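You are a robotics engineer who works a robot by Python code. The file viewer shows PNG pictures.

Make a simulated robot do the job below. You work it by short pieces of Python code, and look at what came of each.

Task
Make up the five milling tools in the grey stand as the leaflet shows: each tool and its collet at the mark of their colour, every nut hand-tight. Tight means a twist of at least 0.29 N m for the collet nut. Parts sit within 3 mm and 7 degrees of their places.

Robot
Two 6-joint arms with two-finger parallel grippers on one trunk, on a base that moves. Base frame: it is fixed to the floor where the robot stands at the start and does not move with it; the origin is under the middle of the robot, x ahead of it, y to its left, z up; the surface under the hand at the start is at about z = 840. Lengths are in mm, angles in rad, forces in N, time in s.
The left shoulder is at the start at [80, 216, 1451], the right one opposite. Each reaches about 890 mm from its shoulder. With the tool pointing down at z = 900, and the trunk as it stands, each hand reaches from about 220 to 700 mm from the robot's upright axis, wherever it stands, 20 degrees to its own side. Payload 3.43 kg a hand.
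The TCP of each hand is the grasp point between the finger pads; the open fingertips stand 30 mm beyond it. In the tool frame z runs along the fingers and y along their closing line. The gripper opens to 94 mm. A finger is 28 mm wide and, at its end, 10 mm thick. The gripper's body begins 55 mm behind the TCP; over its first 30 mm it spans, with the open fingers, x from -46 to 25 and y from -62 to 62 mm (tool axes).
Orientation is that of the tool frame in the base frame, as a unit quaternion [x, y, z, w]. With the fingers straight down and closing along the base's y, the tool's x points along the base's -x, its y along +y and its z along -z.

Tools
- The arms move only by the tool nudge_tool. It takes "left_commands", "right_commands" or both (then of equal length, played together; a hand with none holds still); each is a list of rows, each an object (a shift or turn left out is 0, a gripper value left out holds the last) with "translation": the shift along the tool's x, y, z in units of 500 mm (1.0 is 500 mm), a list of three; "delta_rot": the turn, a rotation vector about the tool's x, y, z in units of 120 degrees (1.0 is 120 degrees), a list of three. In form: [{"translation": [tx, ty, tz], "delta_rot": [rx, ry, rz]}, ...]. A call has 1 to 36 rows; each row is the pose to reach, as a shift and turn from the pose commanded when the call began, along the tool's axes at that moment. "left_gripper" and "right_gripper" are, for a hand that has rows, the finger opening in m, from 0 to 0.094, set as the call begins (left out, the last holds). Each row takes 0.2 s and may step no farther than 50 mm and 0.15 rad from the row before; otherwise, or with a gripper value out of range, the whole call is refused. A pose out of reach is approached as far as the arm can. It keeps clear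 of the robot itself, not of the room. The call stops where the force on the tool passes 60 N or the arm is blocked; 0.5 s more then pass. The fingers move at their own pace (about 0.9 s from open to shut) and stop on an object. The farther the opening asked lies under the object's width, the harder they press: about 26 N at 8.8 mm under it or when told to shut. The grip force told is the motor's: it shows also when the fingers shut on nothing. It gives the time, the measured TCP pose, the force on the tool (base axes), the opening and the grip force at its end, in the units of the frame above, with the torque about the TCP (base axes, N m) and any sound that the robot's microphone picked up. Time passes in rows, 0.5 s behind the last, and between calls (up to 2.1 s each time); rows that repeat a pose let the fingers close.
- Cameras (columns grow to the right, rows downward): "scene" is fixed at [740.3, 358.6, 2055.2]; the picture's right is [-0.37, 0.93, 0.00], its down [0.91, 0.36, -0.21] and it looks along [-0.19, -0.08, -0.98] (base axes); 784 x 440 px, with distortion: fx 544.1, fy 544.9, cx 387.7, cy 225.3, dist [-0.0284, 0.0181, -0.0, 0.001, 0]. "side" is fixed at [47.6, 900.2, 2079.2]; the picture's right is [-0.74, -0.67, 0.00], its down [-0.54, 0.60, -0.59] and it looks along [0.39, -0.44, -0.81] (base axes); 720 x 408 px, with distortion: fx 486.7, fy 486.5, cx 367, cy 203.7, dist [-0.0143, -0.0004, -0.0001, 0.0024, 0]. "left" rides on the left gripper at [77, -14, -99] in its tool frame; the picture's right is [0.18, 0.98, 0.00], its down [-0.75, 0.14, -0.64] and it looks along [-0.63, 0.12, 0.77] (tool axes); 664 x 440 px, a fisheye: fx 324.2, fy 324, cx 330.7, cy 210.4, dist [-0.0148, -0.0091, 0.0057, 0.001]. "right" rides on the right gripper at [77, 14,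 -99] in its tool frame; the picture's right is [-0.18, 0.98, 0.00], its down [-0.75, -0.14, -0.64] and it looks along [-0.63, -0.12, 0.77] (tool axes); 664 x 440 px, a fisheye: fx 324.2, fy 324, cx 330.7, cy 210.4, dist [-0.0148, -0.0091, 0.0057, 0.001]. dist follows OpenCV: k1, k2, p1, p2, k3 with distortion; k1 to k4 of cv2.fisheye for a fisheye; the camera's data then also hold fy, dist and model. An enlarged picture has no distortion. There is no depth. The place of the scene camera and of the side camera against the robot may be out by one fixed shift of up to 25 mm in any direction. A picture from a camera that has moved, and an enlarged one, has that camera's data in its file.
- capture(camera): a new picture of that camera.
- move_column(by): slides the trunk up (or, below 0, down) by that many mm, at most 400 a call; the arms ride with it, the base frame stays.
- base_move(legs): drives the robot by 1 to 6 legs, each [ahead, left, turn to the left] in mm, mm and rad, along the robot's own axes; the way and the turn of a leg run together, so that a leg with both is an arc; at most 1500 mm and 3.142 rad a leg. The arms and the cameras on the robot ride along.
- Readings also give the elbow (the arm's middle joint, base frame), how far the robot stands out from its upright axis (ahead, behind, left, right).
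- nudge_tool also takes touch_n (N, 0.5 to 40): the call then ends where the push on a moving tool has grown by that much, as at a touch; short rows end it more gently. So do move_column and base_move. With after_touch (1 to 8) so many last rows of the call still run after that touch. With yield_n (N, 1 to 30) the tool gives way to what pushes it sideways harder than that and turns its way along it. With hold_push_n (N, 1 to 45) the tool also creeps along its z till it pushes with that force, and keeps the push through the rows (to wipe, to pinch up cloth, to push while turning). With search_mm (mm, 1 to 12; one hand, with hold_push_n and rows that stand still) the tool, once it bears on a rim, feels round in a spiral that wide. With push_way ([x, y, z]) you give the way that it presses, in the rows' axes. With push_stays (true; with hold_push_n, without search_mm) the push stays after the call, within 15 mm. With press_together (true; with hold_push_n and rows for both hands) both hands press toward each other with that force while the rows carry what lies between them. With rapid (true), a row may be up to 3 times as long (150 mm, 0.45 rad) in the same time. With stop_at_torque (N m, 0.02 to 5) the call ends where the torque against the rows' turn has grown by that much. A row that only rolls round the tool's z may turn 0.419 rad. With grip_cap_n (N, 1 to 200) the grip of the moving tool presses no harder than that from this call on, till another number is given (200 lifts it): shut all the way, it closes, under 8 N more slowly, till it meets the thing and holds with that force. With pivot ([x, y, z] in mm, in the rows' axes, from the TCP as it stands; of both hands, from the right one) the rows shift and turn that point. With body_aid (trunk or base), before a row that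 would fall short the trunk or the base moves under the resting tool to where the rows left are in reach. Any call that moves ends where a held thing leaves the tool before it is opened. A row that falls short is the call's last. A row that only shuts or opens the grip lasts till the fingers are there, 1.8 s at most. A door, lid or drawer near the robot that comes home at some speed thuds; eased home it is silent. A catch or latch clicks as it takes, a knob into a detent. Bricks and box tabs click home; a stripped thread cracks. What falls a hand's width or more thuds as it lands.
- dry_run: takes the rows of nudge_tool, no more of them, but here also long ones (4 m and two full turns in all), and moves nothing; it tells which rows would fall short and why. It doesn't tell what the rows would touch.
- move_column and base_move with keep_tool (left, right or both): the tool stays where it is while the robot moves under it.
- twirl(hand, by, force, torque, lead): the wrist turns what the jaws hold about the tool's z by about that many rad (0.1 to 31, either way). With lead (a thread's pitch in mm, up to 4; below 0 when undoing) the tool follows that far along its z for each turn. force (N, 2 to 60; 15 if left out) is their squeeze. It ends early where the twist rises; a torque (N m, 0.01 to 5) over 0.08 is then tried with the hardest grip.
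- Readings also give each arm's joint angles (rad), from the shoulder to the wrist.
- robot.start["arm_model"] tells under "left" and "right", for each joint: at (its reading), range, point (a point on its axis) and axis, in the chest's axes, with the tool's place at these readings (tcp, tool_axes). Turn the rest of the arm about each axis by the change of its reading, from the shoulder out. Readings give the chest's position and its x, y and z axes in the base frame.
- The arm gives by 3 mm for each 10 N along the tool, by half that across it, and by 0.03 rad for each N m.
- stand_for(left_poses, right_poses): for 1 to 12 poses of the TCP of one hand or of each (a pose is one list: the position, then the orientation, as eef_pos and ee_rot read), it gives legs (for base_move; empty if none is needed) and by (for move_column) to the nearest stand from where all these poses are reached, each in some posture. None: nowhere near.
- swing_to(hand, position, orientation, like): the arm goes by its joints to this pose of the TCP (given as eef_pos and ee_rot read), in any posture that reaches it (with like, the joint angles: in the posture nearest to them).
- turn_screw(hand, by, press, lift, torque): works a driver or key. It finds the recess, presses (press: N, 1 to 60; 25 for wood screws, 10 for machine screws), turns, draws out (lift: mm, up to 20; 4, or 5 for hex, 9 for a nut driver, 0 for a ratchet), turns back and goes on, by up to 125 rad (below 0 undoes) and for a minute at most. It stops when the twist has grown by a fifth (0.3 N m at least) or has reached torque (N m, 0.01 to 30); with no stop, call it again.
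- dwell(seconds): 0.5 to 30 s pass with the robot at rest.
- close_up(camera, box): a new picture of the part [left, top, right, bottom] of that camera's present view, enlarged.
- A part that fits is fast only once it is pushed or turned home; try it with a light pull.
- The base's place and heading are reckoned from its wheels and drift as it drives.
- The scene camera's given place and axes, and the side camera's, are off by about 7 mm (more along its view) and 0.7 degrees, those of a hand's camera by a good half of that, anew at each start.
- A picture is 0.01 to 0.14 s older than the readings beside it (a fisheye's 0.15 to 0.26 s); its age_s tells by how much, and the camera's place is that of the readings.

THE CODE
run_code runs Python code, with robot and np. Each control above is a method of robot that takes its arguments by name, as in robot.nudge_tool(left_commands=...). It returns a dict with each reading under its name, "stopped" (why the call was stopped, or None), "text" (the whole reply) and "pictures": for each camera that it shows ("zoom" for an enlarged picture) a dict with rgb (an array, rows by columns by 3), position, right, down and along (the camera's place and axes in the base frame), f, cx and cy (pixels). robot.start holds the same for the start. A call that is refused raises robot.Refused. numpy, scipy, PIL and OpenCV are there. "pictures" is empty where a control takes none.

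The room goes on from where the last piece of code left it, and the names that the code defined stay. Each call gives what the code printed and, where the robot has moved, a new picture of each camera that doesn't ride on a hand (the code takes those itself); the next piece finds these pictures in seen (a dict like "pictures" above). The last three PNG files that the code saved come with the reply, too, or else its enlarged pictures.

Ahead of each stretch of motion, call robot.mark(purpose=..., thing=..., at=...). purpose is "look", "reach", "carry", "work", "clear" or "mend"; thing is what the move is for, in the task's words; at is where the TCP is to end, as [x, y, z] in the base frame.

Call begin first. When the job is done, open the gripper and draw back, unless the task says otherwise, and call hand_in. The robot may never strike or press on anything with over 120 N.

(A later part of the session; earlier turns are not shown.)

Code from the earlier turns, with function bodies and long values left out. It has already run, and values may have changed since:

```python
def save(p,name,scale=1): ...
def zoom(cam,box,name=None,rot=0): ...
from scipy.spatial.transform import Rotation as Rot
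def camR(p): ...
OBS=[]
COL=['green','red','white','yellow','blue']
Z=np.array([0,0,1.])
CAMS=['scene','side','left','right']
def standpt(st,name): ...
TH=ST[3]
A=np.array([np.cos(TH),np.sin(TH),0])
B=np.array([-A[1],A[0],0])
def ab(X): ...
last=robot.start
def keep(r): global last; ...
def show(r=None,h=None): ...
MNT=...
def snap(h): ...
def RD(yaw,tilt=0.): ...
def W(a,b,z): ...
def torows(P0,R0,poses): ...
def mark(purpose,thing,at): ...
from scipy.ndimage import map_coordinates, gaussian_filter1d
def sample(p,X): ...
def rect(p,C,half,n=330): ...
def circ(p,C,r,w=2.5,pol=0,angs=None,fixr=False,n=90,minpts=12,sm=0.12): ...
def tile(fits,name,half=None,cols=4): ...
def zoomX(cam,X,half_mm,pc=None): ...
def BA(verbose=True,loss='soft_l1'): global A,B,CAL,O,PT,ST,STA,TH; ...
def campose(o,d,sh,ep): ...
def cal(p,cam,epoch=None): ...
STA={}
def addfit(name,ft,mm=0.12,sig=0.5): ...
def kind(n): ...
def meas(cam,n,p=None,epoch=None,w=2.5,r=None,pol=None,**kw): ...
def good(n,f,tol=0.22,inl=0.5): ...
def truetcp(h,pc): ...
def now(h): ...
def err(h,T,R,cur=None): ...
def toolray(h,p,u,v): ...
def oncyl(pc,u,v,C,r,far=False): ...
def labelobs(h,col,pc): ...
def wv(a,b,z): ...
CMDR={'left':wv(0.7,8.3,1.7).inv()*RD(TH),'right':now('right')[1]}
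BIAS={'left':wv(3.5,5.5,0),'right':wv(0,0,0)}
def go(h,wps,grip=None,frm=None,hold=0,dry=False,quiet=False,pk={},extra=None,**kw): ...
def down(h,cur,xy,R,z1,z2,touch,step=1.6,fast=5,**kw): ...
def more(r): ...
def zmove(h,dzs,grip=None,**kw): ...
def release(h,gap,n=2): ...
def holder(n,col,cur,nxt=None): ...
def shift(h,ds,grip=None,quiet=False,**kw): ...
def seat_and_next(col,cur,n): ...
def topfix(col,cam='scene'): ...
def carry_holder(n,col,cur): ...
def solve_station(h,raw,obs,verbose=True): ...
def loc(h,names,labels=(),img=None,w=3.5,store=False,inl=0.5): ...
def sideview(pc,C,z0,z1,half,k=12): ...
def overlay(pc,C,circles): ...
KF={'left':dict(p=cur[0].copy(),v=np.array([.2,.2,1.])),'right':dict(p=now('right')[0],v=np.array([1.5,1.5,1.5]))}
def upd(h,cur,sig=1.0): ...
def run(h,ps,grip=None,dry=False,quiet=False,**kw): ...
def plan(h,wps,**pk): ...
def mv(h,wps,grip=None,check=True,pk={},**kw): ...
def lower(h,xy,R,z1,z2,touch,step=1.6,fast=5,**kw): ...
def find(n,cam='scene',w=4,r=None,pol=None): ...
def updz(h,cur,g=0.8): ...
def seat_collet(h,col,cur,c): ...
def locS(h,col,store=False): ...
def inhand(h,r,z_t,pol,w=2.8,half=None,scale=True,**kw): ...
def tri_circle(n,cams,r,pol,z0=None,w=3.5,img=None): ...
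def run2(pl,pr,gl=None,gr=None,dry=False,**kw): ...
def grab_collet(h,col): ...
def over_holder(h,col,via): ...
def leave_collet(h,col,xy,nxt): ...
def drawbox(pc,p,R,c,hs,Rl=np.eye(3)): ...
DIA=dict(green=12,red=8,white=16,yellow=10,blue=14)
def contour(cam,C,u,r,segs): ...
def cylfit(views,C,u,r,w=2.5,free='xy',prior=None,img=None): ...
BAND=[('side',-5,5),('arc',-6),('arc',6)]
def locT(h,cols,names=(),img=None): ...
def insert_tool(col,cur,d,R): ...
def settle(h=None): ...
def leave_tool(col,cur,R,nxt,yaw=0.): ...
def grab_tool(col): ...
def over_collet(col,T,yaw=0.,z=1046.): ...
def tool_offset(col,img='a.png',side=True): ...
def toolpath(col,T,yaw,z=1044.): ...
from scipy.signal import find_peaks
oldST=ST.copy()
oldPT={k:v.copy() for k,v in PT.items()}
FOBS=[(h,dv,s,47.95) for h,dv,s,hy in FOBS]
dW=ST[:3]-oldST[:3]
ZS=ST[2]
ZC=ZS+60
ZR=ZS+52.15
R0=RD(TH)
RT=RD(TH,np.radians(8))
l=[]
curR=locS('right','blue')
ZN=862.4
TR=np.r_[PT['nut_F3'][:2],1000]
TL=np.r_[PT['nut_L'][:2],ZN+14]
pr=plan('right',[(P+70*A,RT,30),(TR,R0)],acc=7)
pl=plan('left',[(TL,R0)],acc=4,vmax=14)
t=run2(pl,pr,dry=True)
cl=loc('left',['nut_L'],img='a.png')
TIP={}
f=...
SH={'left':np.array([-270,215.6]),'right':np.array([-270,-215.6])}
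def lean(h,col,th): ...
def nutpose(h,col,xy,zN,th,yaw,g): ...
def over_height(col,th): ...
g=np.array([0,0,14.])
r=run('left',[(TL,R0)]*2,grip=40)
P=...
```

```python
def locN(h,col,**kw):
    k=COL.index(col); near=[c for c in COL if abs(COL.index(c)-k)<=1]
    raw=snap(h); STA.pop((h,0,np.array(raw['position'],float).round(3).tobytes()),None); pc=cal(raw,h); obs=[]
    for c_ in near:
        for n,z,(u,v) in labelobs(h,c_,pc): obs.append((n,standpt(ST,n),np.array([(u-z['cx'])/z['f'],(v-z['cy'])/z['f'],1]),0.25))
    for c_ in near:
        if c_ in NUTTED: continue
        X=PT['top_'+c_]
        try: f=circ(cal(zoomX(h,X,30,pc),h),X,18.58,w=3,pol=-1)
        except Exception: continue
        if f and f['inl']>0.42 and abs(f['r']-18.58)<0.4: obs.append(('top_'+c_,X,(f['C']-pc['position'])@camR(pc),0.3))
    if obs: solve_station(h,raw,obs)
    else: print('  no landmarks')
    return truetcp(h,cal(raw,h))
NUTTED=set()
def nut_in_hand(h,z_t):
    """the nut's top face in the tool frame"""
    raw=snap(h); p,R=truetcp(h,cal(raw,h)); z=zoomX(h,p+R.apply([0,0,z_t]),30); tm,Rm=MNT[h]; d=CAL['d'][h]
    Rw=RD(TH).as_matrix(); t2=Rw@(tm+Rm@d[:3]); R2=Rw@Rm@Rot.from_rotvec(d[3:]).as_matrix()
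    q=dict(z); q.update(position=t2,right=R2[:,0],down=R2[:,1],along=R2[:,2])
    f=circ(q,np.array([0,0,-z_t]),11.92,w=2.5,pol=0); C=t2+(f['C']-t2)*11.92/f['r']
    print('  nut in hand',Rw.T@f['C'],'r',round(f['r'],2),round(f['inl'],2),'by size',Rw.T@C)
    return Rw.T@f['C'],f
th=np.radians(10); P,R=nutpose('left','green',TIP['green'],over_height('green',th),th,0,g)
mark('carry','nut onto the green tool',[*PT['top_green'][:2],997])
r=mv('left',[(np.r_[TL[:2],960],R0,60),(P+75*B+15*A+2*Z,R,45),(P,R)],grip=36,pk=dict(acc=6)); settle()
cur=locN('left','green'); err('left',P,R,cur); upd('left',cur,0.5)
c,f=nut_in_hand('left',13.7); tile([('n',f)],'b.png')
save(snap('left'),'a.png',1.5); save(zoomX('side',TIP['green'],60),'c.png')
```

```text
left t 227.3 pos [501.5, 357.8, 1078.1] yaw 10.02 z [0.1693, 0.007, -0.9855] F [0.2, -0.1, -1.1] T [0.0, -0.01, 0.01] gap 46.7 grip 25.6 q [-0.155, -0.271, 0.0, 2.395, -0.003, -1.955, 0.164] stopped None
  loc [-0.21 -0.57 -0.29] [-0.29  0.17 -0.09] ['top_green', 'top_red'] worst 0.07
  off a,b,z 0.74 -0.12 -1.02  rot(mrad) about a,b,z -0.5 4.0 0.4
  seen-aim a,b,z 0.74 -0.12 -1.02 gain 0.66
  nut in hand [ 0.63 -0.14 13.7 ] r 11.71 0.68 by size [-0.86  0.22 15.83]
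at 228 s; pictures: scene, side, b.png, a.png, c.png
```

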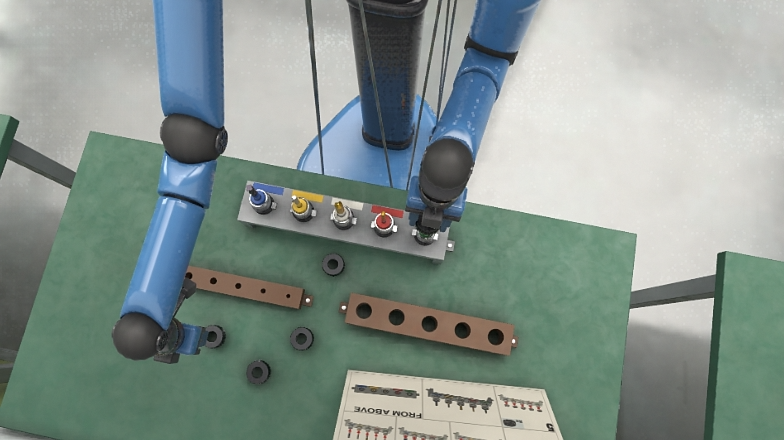

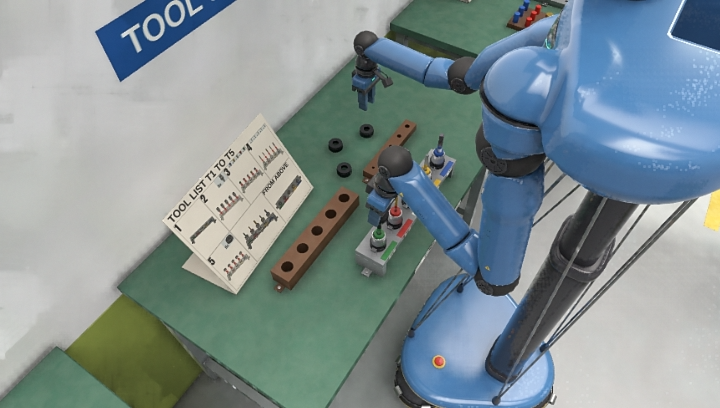

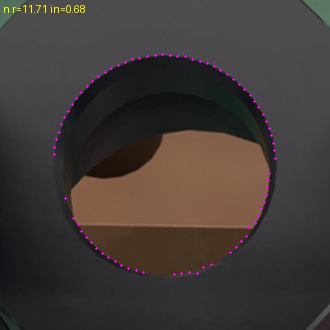

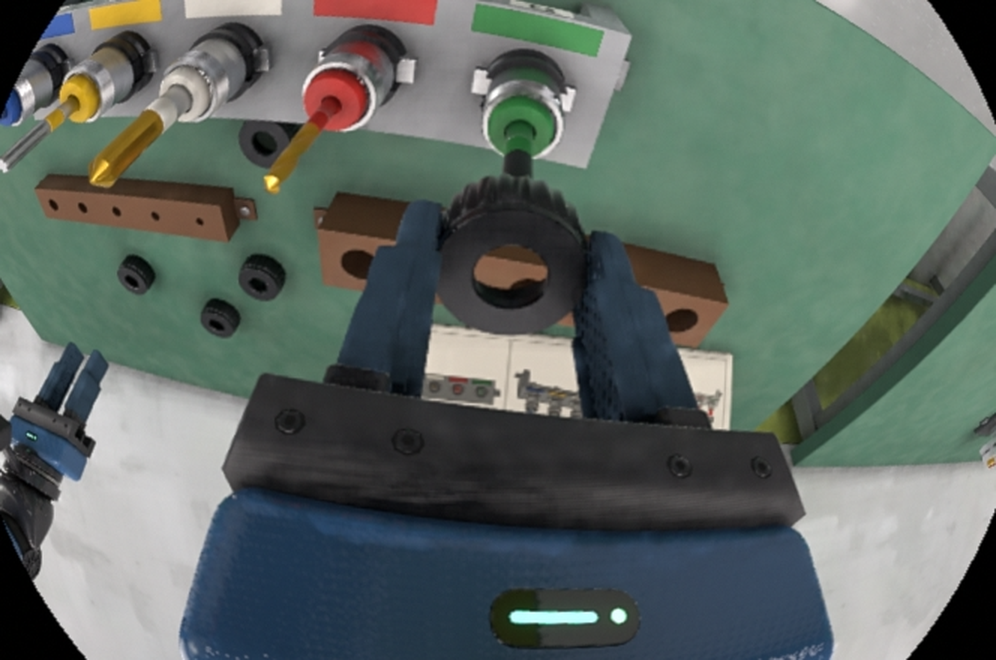

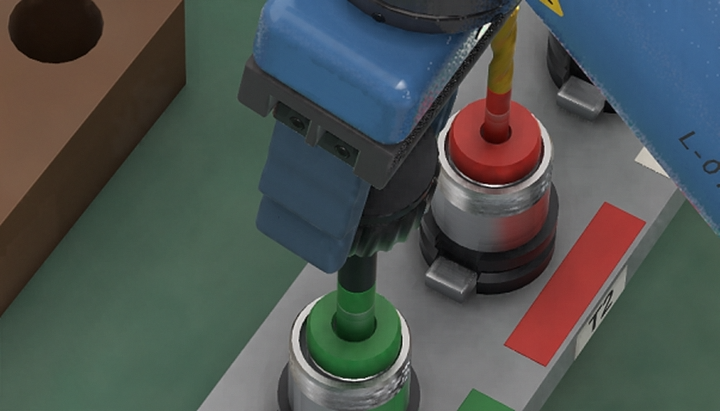

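```python
def thread_down(h,col,th,yaw,g,zend=988.,zflat=None):
    z0=over_height(col,th); zflat=zflat or 1026-g[2]; n=12; s=(1-np.cos(np.pi*np.arange(1,n+1)/n))/2; s=0.35*np.arange(1,n+1)/n+0.65*s; ps=[]
    for k in s:
        z=z0+(zend-z0)*k; f=np.clip((z-zflat)/(z0-zflat),0,1)
        xy=PT['top_'+col]+(TIP[col]-PT['top_'+col])*np.clip((z-980)/50,0,1)
        ps.append(nutpose(h,col,xy,z,th*f,yaw,g))
    t=run(h,ps,dry=True); assert t.startswith('every row'),t
    r=run(h,ps,touch_n=None) if False else run(h,ps)
    settle(); cur=locN(h,col); err(h,*ps[-1],cur); upd(h,cur,0.45)
    return cur,ps[-1]
cur,(P,R)=thread_down('left','green',th,0,g)
c,f=nut_in_hand('left',13.7)
zoom('left',[250,70,430,260],'a.png'); save(zoomX('side',PT['ctop_green'],50),'b.png')
```

```text
left t 230.6 pos [501.9, 358.7, 1003.6] yaw 9.98 z [0.0016, 0.0042, -1.0] F [-0.4, 0.1, -1.7] T [0.04, -0.04, -0.02] gap 46.7 grip 25.6 q [-0.148, -0.236, 0.0, 2.131, -0.003, -1.894, 0.159] stopped None
  loc [ 0.54 -1.03 -0.12] [-0.42 -0.09 -0.11] ['lab_red', 'top_red'] worst 0.12
  off a,b,z -0.90 0.15 1.11  rot(mrad) about a,b,z 3.5 -2.2 1.5
  seen-aim a,b,z -0.90 0.15 1.11 gain 0.50
  nut in hand [ 0.81 -0.15 13.7 ] r 11.86 0.57 by size [ 0.4  -0.05 14.3 ]
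at 231 s; pictures: scene, side, a.png, b.png
```

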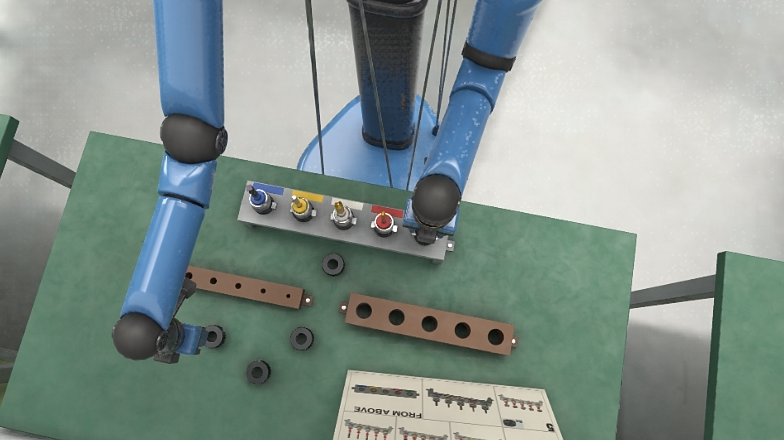

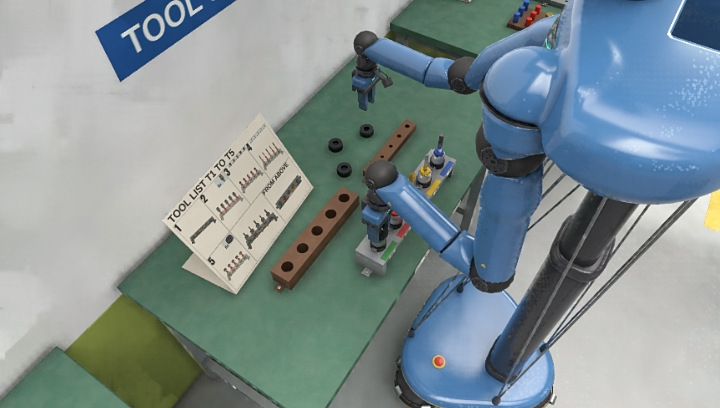

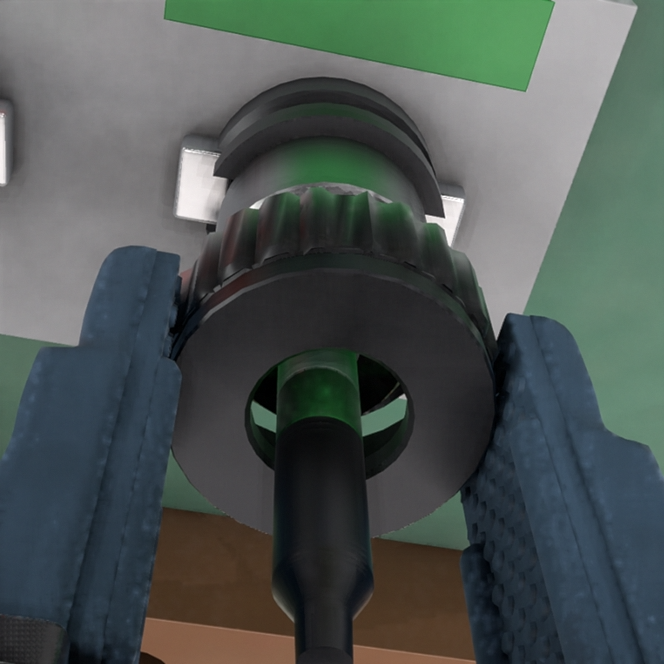

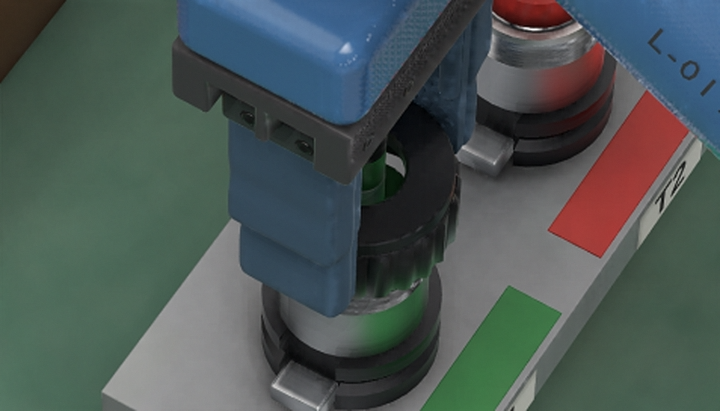

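```python
g=np.array([0.55,-0.05,14.0])
KF['left']['p'][:2]=0.5*(KF['left']['p'][:2]+cur[0][:2])
xy=PT['top_green']-R0.apply([g[0],g[1],0])
lower('left',xy,R0,1003,984,6,step=1.3)
cur=locN('left','green'); err('left',np.r_[xy[:2],ZR+22+g[2]],R0,cur); upd('left',cur,0.45); print('nut top',cur[0][2]-g[2])
zoom('left',[250,70,430,260],'a.png'); save(zoomX('side',PT['ctop_green'],50),'b.png')
```

```text
left t 233.1 pos [505.0, 360.5, 993.4] yaw 9.98 z [0.0018, 0.0022, -1.0] F [-0.6, 0.7, -2.3] T [-0.04, -0.06, 0.02] gap 46.7 grip 25.4 q [-0.147, -0.237, 0.0, 2.105, -0.002, -1.868, 0.157] stopped stopped in row 8 (left hand): the force on the tool changed by as much as was asked; the commanded pose now lies on the row's line, as far along as the tool got
  loc [ 0.45 -0.28 -0.6 ] [-0.23 -0.02  0.4 ] ['lab_red', 'top_red'] worst 0.13
  off a,b,z 0.18 -0.12 -2.22  rot(mrad) about a,b,z 1.1 -2.1 -1.1
  seen-aim a,b,z 0.18 -0.12 1.67 gain 0.38
nut top 981.0722148106559
at 233 s; pictures: scene, side, a.png, b.png
```

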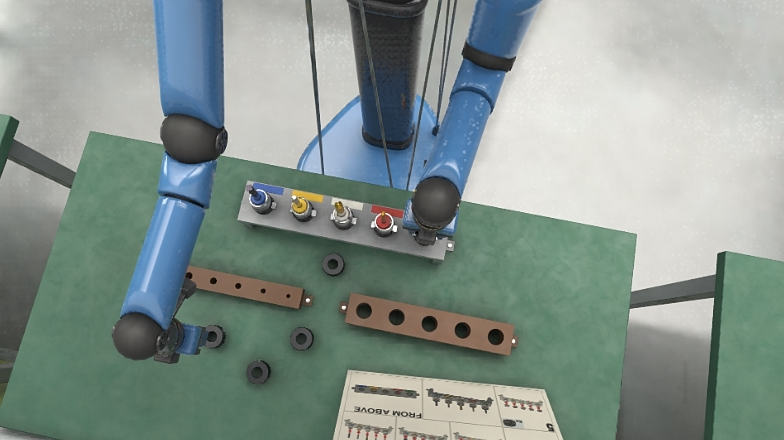

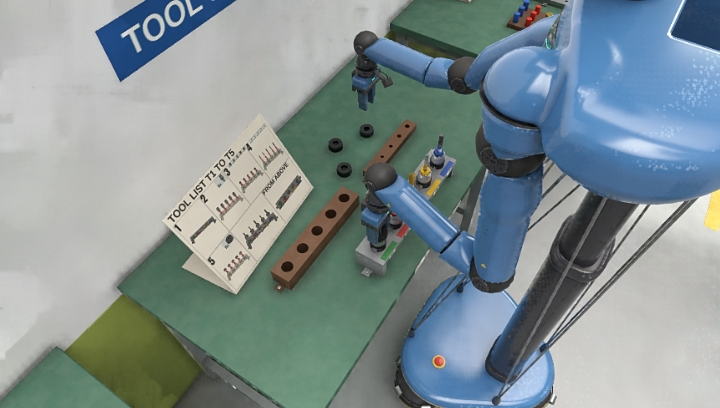

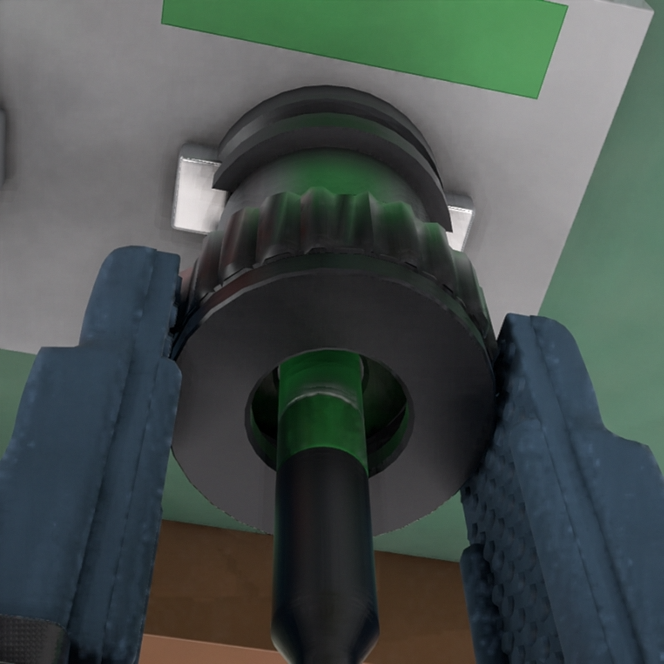

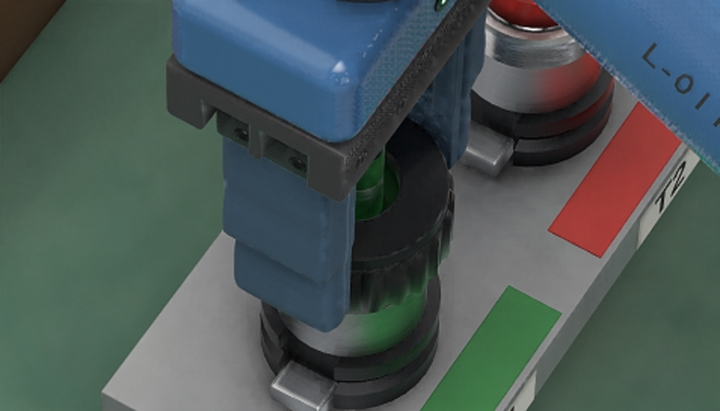

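```python
mark('work','screw on the green nut',[*xy[:2],988])
run('left',[(KF['left']['p']-dz*Z,R0) for dz in(1,2)])
r=keep(robot.twirl(hand='left',by=6.28,force=15,torque=0.45,lead=1.5)); show(r,'left'); more(r); print(r['text'][-900:])
def nut_top(col,cams,z0):
    PT['nutX']=np.r_[PT['top_'+col][:2],z0]
    out=[]
    for cam in cams:
        pc=cal(zoomX(cam,PT['nutX'],32),cam); f=circ(pc,PT['nutX'],11.92,w=3,pol=0)
        if f is None: continue
        v=(PT['nutX']-pc['position'])*[1,1,0]; D=np.linalg.norm(v); v/=D; d=f['C']-PT['nutX']
        print(f"  {cam}: nut top z {z0+(d@v)*(pc['position'][2]-z0)/(D+d@v):.2f} across {d@np.cross(v,Z):.2f} r {f['r']:.2f} inl {f['inl']:.2f}"); out.append((cam,f))
    tile(out,'c.png')
save(snap('left'),'a.png',1.5); save(zoomX('side',PT['ctop_green'],50),'b.png')
```

```text
left t 233.6 pos [504.9, 360.6, 993.3] yaw 9.98 z [0.004, 0.0003, -1.0] F [-0.8, 0.7, 0.1] T [-0.09, -0.02, -0.01] gap 46.7 grip 25.9 q [-0.145, -0.237, 0.0, 2.105, 0.0, -1.866, 0.155] stopped None
left t 261.2 pos [504.3, 359.6, 993.5] yaw 9.76 z [-0.0005, 0.006, -1.0] F [0.8, -0.5, 0.1] T [-0.01, 0.02, 0.01] gap 70.6 grip 0.0 q [-0.148, -0.237, 0.0, 2.1, -0.005, -1.862, 0.155] stopped None
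  >> ['fingers rolled: 6.283', 'strokes: 4']
6, 0.003, 0.0]
left_wrist_force: [0.8, -0.5, 0.1]
left_mean force: [-0.05, 0.06, 0.31]
left_ft_torque: [-0.01, 0.02, 0.01]
left_finger_gap: 70.6
left_grasp_force: 0.0
left_joint angles: [-0.148, -0.237, 0.0, 2.1, -0.005, -1.862, 0.155]
left_elbow: [190.2, 354.0, 1142.1]
right_eef_pos: [864.8, 11.2, 1000.8]
right_ee_rot: [-0.087, 0.996, 0.0, -0.001]
right_wrist_force: [0.1, -0.2, -0.2]
right_mean force: [0.02, 0.14, 0.05]
right_ft_torque: [-0.02, -0.02, -0.01]
right_finger_gap: 31.8
right_grasp_force: 0.1
right_joint angles: [0.017, 0.635, 0.0, 0.965, -0.002, -1.604, -0.026]
right_elbow: [552.4, -36.1, 1234.4]
trunk travel left (down, up): [-835.0, 5.0]
robot x, y, heading: [196.0, 131.8, 0.167]
stands out: [689.0, 392.0, 378.0, 363.0]
chest position: [195.1, 129.4, 1503.9]
chest axes: [[0.9866, 0.1632, -0.0002], [-0.1632, 0.9866, 0.0], [0.0002, 0.0, 1.0]]
fingers rolled: 6.283
strokes: 4
at 261 s; pictures: scene, side, a.png, b.png
```

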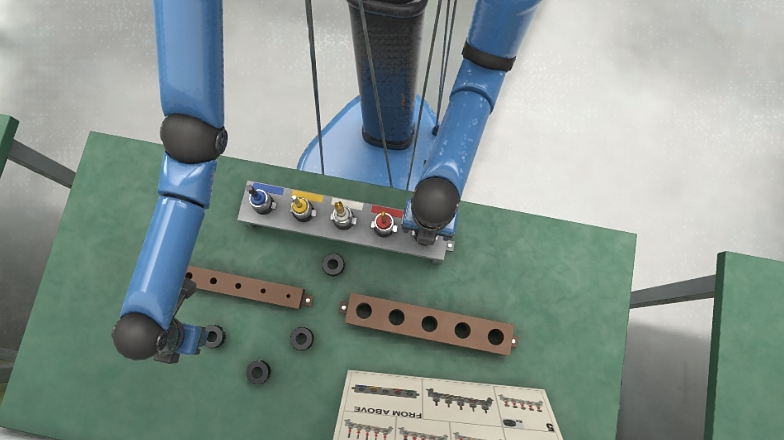

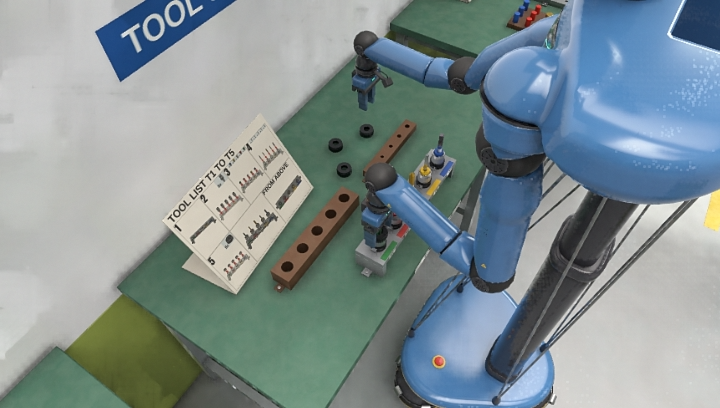

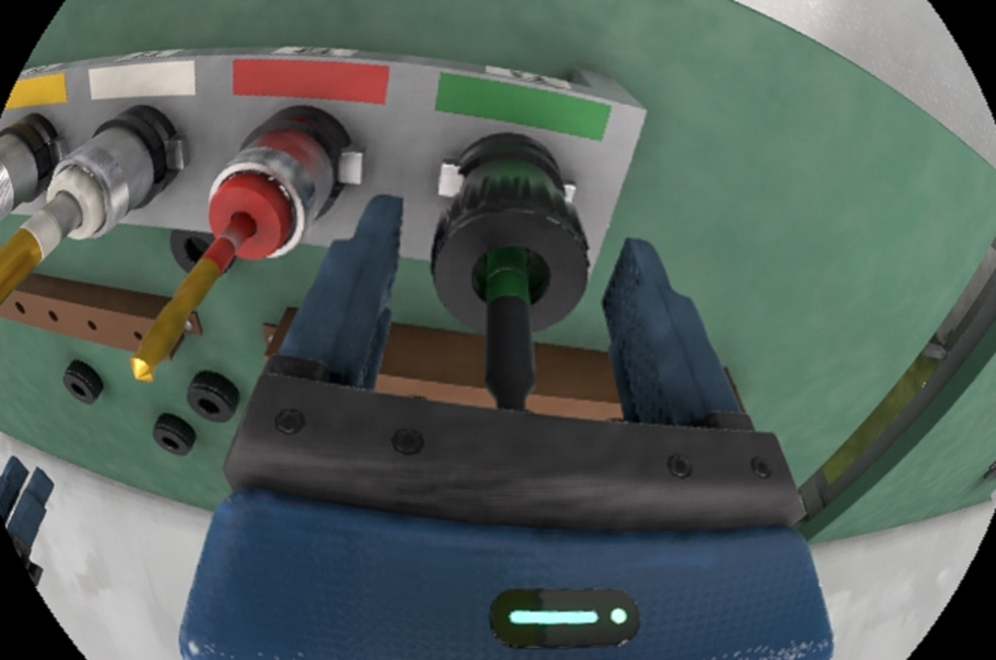

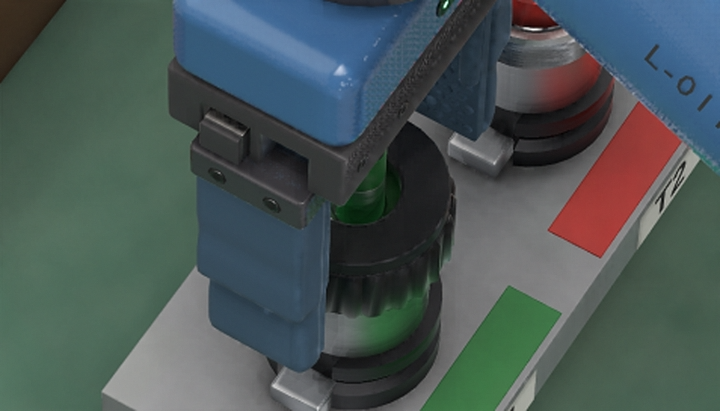

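```python
import time
cur=locN('left','green'); err('left',np.r_[PT['top_green'][:2],993],R0,cur)
def nut_top(col,cams,z0,img='c.png'):
    X=np.r_[PT['top_'+col][:2],z0]; out=[]; zs=[]
    for cam in cams:
        pc=cal(zoomX(cam,X,32),cam); v=(X-pc['position'])*[1,1,0]; D=np.linalg.norm(v); v/=D; an=np.degrees(np.arctan2(-v@B,-v@A))
        for r,angs in((11.92,[(an-130,an+130)]),(23.05,[(an-100,an+100)])):
            f=circ(pc,X,r,w=3,pol=0,angs=angs)
            if f is None: continue
            d=f['C']-X; z=z0+(d@v)*(pc['position'][2]-z0)/(D+d@v)
            print(f"  {cam}: nut top z {z:.2f} across {d@np.cross(v,Z):.2f} r {f['r']:.2f} inl {f['inl']:.2f}"); out.append((cam,f))
            if f['inl']>0.6: zs.append(z)
    if img: tile(out,img)
    return np.median(zs) if zs else None
print(nut_top('green',['left','side'],979.5))
```

```text
  loc [-0.08 -0.53 -0.83] [-0.01  0.22 -0.39] ['lab_red', 'top_red'] worst 0.17
  off a,b,z 0.26 -0.21 0.13  rot(mrad) about a,b,z 5.4 -1.0 -3.4
  left: nut top z 978.89 across 0.09 r 11.87 inl 0.75
  left: nut top z 978.28 across 0.09 r 23.19 inl 0.49
  side: nut top z 978.41 across 0.10 r 11.62 inl 0.45
  side: nut top z 977.98 across 0.45 r 23.38 inl 0.34
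978.8897011820877
at 261 s; pictures: c.png
```

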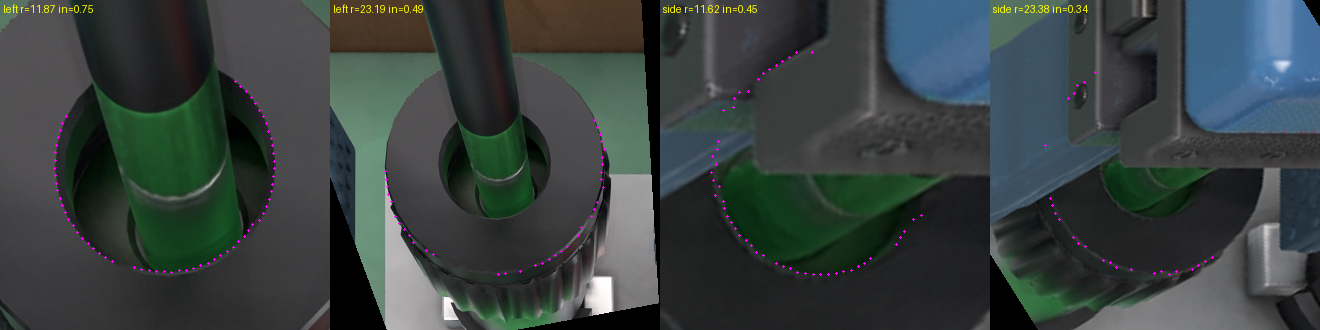

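```python
t0=time.time()
r=keep(robot.twirl(hand='left',by=28,force=15,torque=0.45,lead=1.5)); show(r,'left'); more(r); print(time.time()-t0)
cur=locN('left','green'); err('left',np.r_[PT['top_green'][:2],988],R0,cur)
print(nut_top('green',['left','side'],974.5))
save(snap('left'),'a.png',1.5); save(zoomX('side',PT['ctop_green'],50),'b.png')
```

```text
left t 327.1 pos [504.1, 359.8, 989.8] yaw -150.57 z [-0.0014, -0.0024, -1.0] F [-0.5, 0.1, 0.0] T [-0.03, 0.03, 0.01] gap 70.6 grip 0.1 q [-0.147, -0.241, 0.0, 2.091, 0.0, -1.852, -2.644] stopped None
  >> ['fingers rolled: 18.5', 'strokes: 7']
103.79675936698914
  no landmarks
  off a,b,z 0.04 0.01 0.84  rot(mrad) about a,b,z -2.5 -0.4 -2801.8
  left: nut top z 972.93 across 0.03 r 11.85 inl 0.58
  left: nut top z 973.37 across 0.10 r 23.11 inl 0.72
  side: nut top z 977.98 across -0.27 r 11.83 inl 0.32
  side: nut top z 974.35 across 0.71 r 23.62 inl 0.32
973.3703931062213
at 327 s; pictures: scene, side, c.png, a.png, b.png
```

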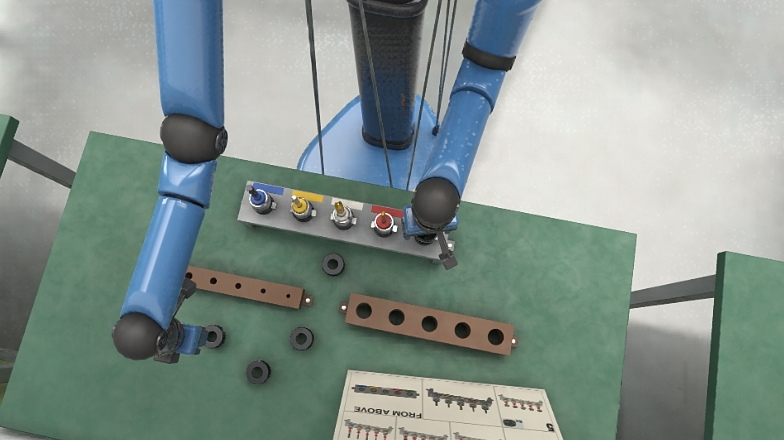

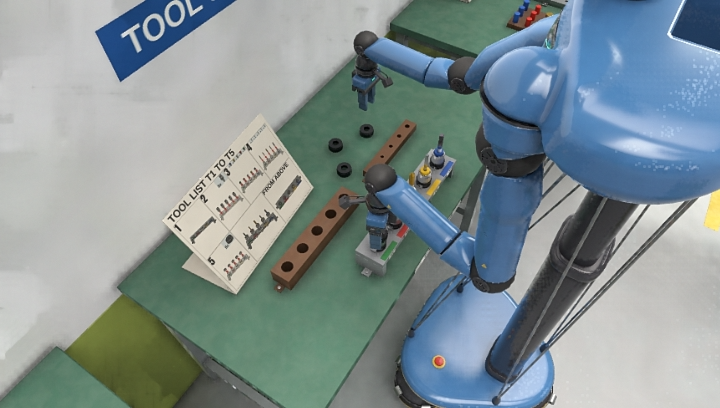

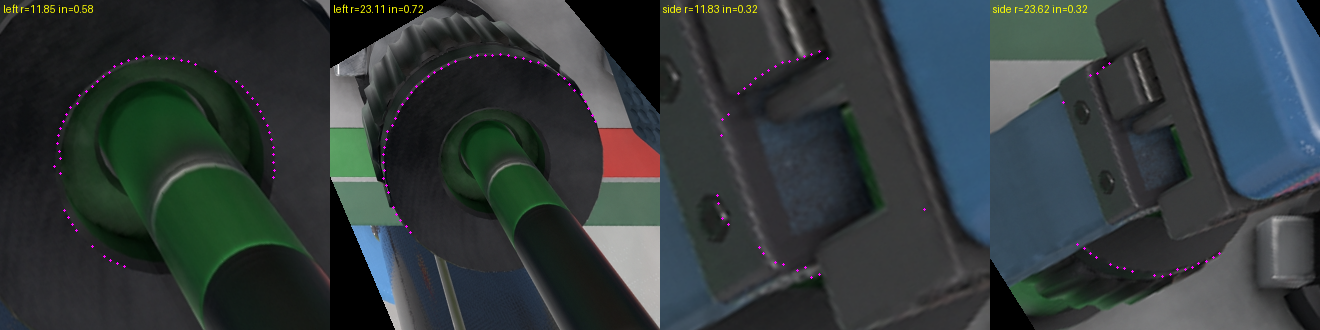

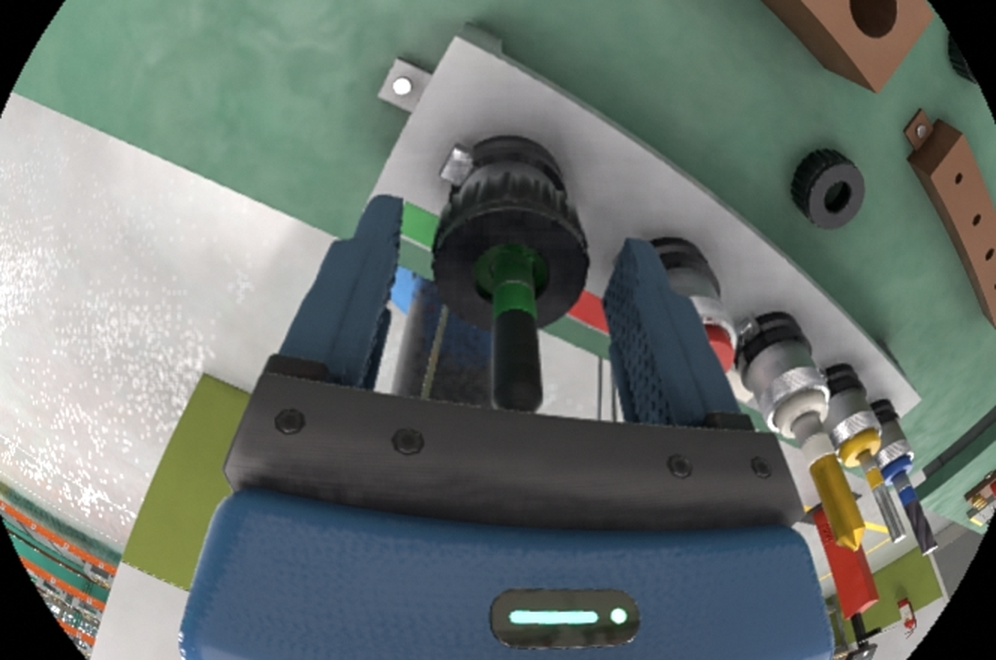

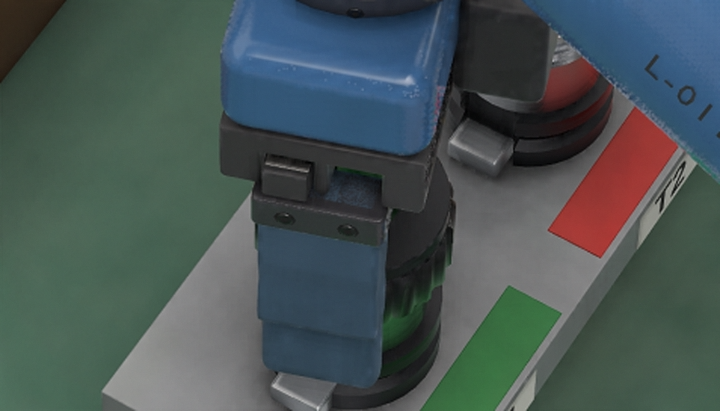

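```python
print({k:v for k,v in r.items() if k not in('pictures','text') and not k.startswith(('left_','right_','chest'))})
r=keep(robot.twirl(hand='left',by=9,force=15,torque=0.45,lead=1.5)); show(r,'left'); more(r)
print(nut_top('green',['left'],974))
save(snap('left'),'a.png',1.5)
```

```text
{'stopped': None, 't': 327.1, 'trunk travel left (down, up)': [-835.0, 5.0], 'robot x, y, heading': [196.0, 131.8, 0.167], 'stands out': [689.0, 392.0, 378.0, 363.0], 'fingers rolled': 18.5, 'strokes': 7}
left t 366.3 pos [504.0, 359.9, 990.5] yaw -77.5 z [-0.0006, -0.0072, -1.0] F [-0.3, 0.7, 0.5] T [0.0, -0.01, 0.0] gap 70.5 grip 0.2 q [-0.141, -0.239, 0.0, 2.089, 0.003, -1.852, -1.377] stopped the twist at the wrist rose to the torque asked for
  >> ['fingers rolled: 4.869', 'strokes: 4', 'stopped: the twist at the wrist rose to the torque asked for']
  left: nut top z 974.11 across 0.61 r 11.92 inl 0.66
  left: nut top z 974.55 across 0.57 r 23.22 inl 0.44
974.1083974830535
at 366 s; pictures: scene, side, c.png, a.png
```

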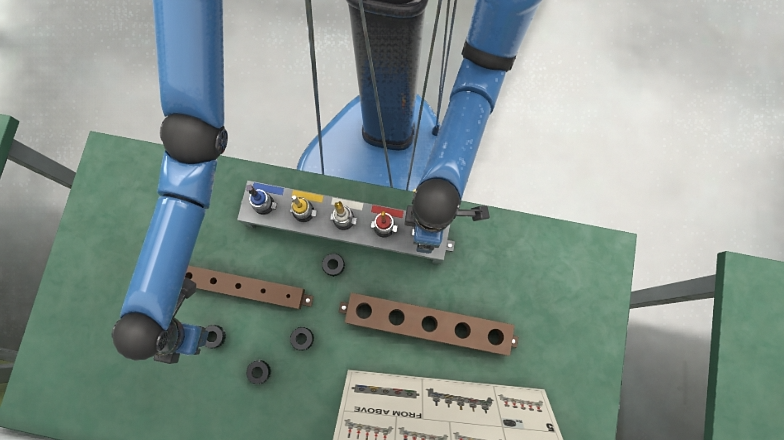

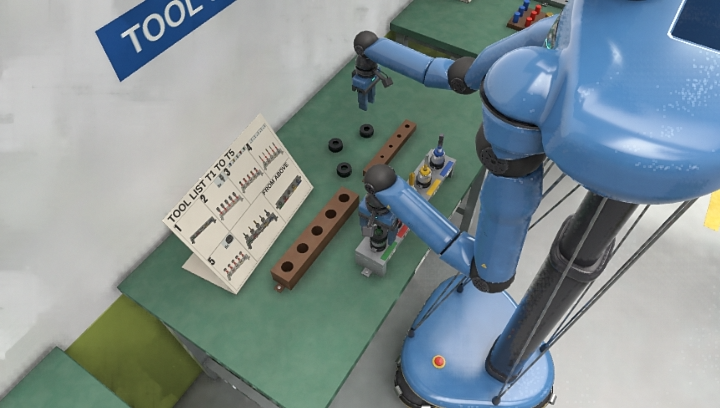

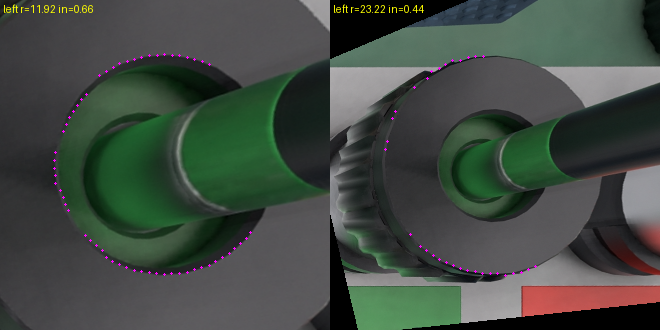

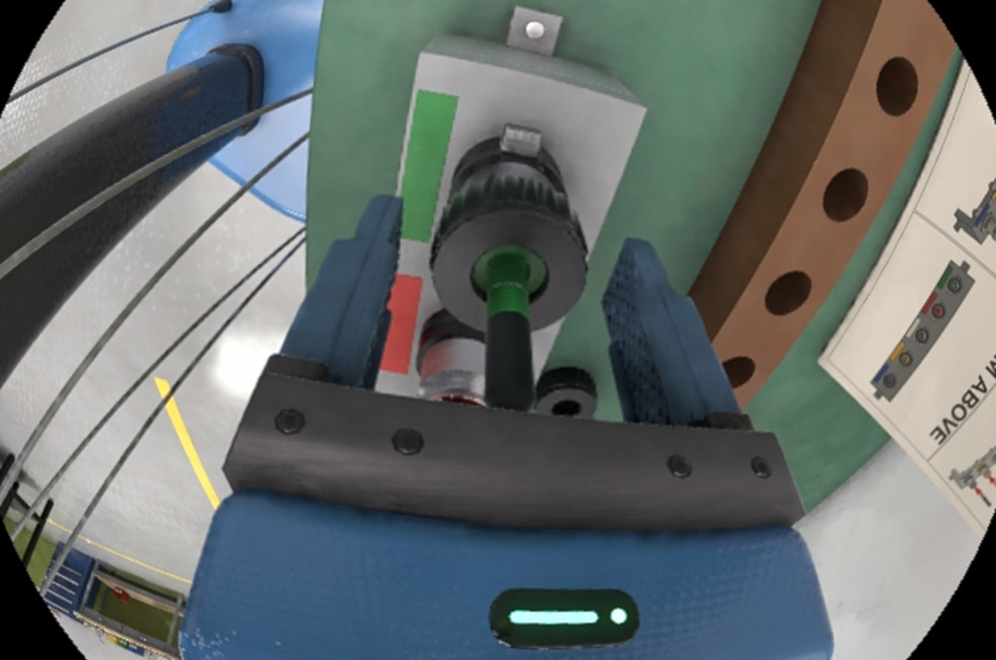

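```python
NUTTED.add('green')
pc=cal(zoomX('scene',W(60,-9,900),55),'scene'); save(pc,'a.png')
aa=np.arange(35,55,0.05); I=np.mean([sample(pc,W(0,b,ZS)+aa[:,None]*A) for b in(-40,-20,0,20)],0); G=np.linalg.norm(gaussian_filter1d(I,3,axis=0,order=1),axis=1); pk,_=find_peaks(G,height=G.max()*0.25); print('edge',aa[pk])
find('nut_M')
cur=loc('left',['nut_M']); p,R=cur; print(ab(p),p[2]); Rm_=R.as_matrix(); yaw=np.arctan2(-Rm_[0,1],Rm_[1,1]); print(np.degrees(yaw-TH),Rm_[:,2], ab(np.array(last['left_eef_pos'])))
```

```text
edge [44.85 47.85]
   nut_M scene moved by [0.15 0.08] (np.float64(11.93), 1.0) ok
  loc [0.2  0.09 0.2 ] [-0.07 -0.19  0.15] ['nut_M'] worst 0.02
[  0.08 175.79] 988.9648304696494
-87.52615881345609 [-0. -0. -1.] [  0.81 177.39]
at 366 s; pictures: a.png
```

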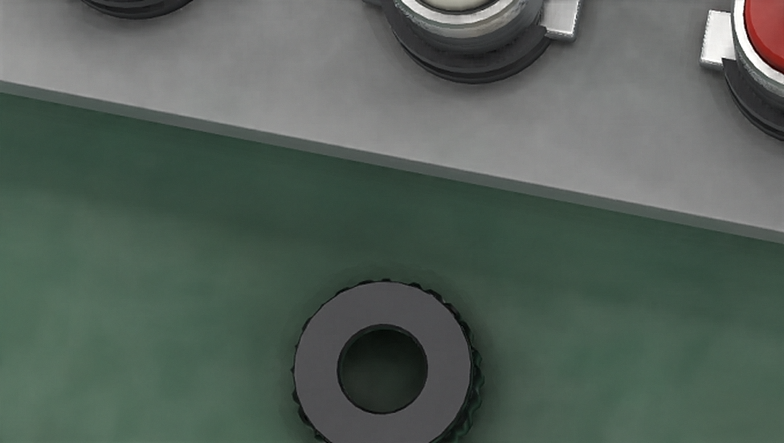

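```python
def resync(h,cur):
    KF[h]['p']=cur[0].copy(); KF[h]['v'][:]=0.3; Rm_=cur[1].as_matrix(); yaw=np.arctan2(-Rm_[0,1],Rm_[1,1])
    CMDR[h]=BIAS[h].inv()*RD(yaw); return yaw-TH
psi=resync('left',cur); Rp=RD(TH+psi); R90=RD(TH-np.pi/2)
TM=np.r_[PT['nut_M'][:2],ZN+14]+0.8*A
mark('reach','nut for the red tool',TM)
mv('left',[(W(0,174,1004),Rp,8),(W(0,138,1015),R90,14),(W(62,128,1015),R90,25),(TM+[0,0,125]+30*B,R90,45),(TM+[0,0,70],R90)],grip=57,pk=dict(acc=6,vmax=34)); settle()
cur=loc('left',['nut_M','nut_F1'],img='c.png'); err('left',TM+[0,0,70],R90,cur); upd('left',cur,0.5)
save(snap('left'),'a.png',1.5); save(zoomX('scene',PT['ctop_green'],45),'b.png')
print(nut_top('green',['scene','side'],974,img=None))
```

```text
left t 369.4 pos [628.1, 192.4, 946.2] yaw -79.77 z [0.0015, -0.0013, -1.0] F [-1.0, -0.1, 0.2] T [-0.03, 0.03, -0.02] gap 56.7 grip 0.1 q [-0.555, 0.18, 0.0, 1.501, 0.0, -1.679, -1.004] stopped None
  loc [-0.61 -0.49  0.2 ] [-0.25  0.25 -0.15] ['nut_M'] worst 0.06
  off a,b,z -0.39 -0.40 -0.51  rot(mrad) about a,b,z -0.9 -1.0 0.5
  seen-aim a,b,z -0.39 -0.40 -0.51 gain 0.64
  scene: nut top z 974.15 across -0.23 r 11.95 inl 0.94
  scene: nut top z 974.25 across -0.24 r 23.03 inl 0.94
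  side: nut top z 974.33 across 0.33 r 11.92 inl 0.72
  side: nut top z 973.99 across 0.32 r 23.52 inl 0.58
974.248586320768
at 370 s; pictures: scene, side, c.png, a.png, b.png
```

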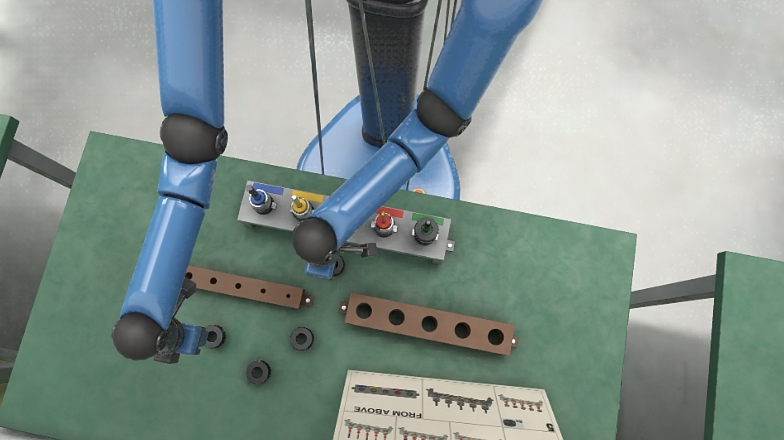

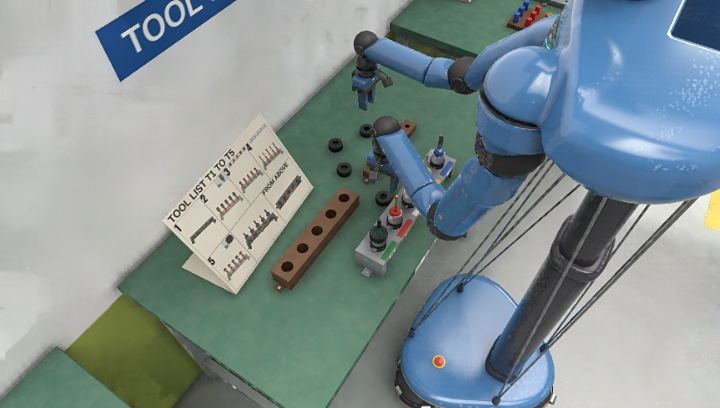

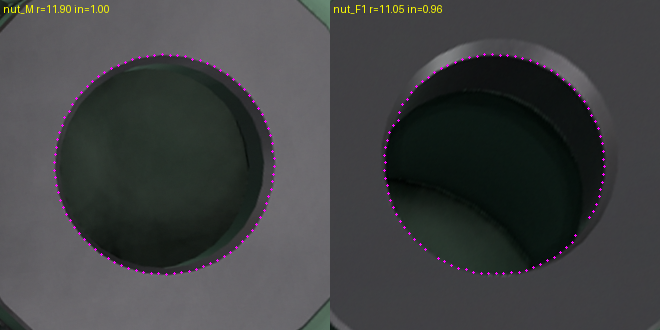

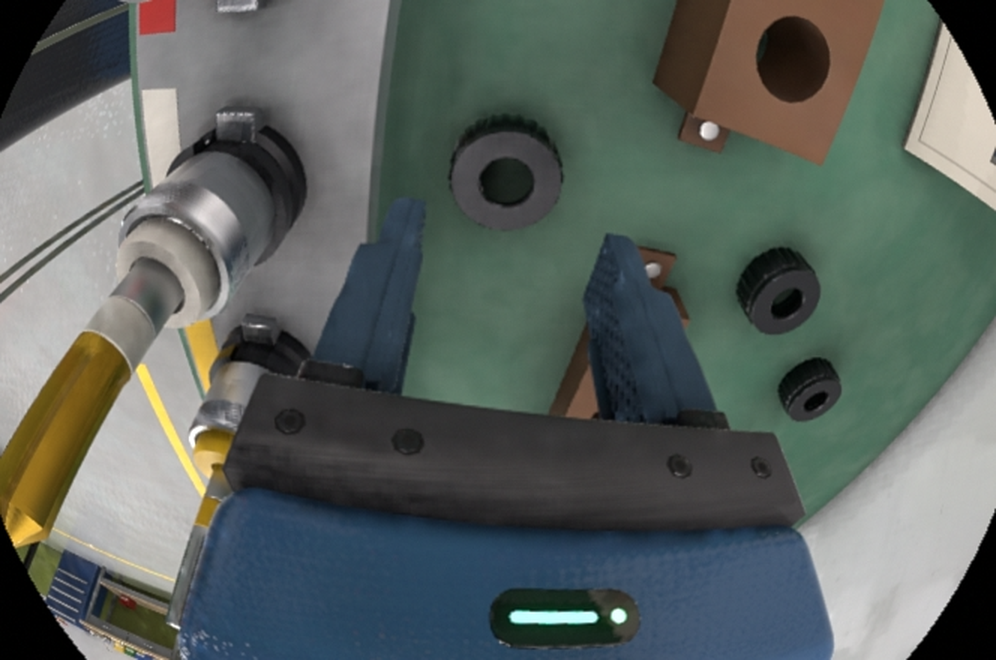

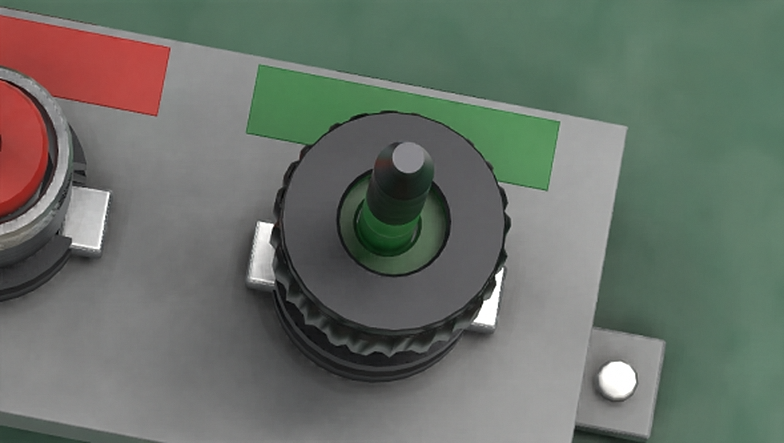

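```python
mv('left',[(TM,R90)],pk=dict(acc=3.5,vmax=14))
cur=loc('left',['nut_M']); err('left',TM,R90,cur); upd('left',cur,0.8)
TM=TM-0.8*A
r=run('left',[(TM,R90)]*2,grip=36); assert 44<r['left_finger_gap']<51
g=np.array([0,0,14.]); th=np.radians(11); P,R=nutpose('left','red',TIP['red'],over_height('red',th),th,0,g)
Rmid=lean('left','red',th)*RD(TH-0.35)
wps=[(np.r_[TM[:2],1000],R90,50),(P+62*A-22*B+2*Z,Rmid,35),(P,R)]
ps=plan('left',wps,acc=6)
for p,Rr in ps: print(ab(p).round(),p[2].round(),np.degrees(np.arctan2(-Rr.as_matrix()[0,1],Rr.as_matrix()[1,1])-TH).round(),end=' | ')
print(run('left',ps,dry=True))
```

```text
left t 372.0 pos [627.2, 195.0, 878.2] yaw -79.77 z [0.0003, -0.0028, -1.0] F [0.3, 0.5, 0.2] T [-0.02, 0.03, 0.01] gap 56.7 grip 0.0 q [-0.553, 0.202, 0.0, 1.255, 0.0, -1.454, -1.005] stopped None
  loc [-0.18 -0.16  1.01] [-0.22 -0.02 -0.05] ['nut_M'] worst 0.05
  off a,b,z -0.51 0.50 1.47  rot(mrad) about a,b,z -0.7 -0.5 1.0
  seen-aim a,b,z -0.51 0.50 1.47 gain 0.23
left t 373.0 pos [627.8, 194.0, 877.4] yaw -79.77 z [0.0003, -0.0028, -1.0] F [0.1, 0.4, -0.7] T [-0.03, 0.02, -0.04] gap 47.1 grip 26.1 q [-0.555, 0.201, 0.0, 1.255, 0.002, -1.456, -1.005] stopped None
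[93. -9.] 880.0 -90.0 | [93. -9.] 890.0 -90.0 | [93. -9.] 906.0 -90.0 | [93. -9.] 927.0 -90.0 | [93. -9.] 954.0 -90.0 | [92. -7.] 985.0 -89.0 | [90. -2.] 1007.0 -84.0 | [87.  5.] 1015.0 -78.0 | [84. 11.] 1023.0 -71.0 | [81. 18.] 1031.0 -65.0 | [78. 25.] 1038.0 -59.0 | [75. 31.] 1046.0 -52.0 | [72. 38.] 1054.0 -46.0 | [69. 45.] 1062.0 -40.0 | [66. 52.] 1069.0 -34.0 | [62. 58.] 1077.0 -27.0 | [57. 65.] 1083.0 -21.0 | [44. 71.] 1085.0 -16.0 | [30. 76.] 1085.0 -11.0 | [18. 80.] 1085.0 -7.0 | [ 9. 84.] 1084.0 -4.0 | [ 3. 86.] 1084.0 -2.0 | [-2. 88.] 1084.0 -1.0 | [-3. 88.] 1084.0 -0.0 | every row is in reach
at 373 s; pictures: scene, side, 1194_zoom.png
```

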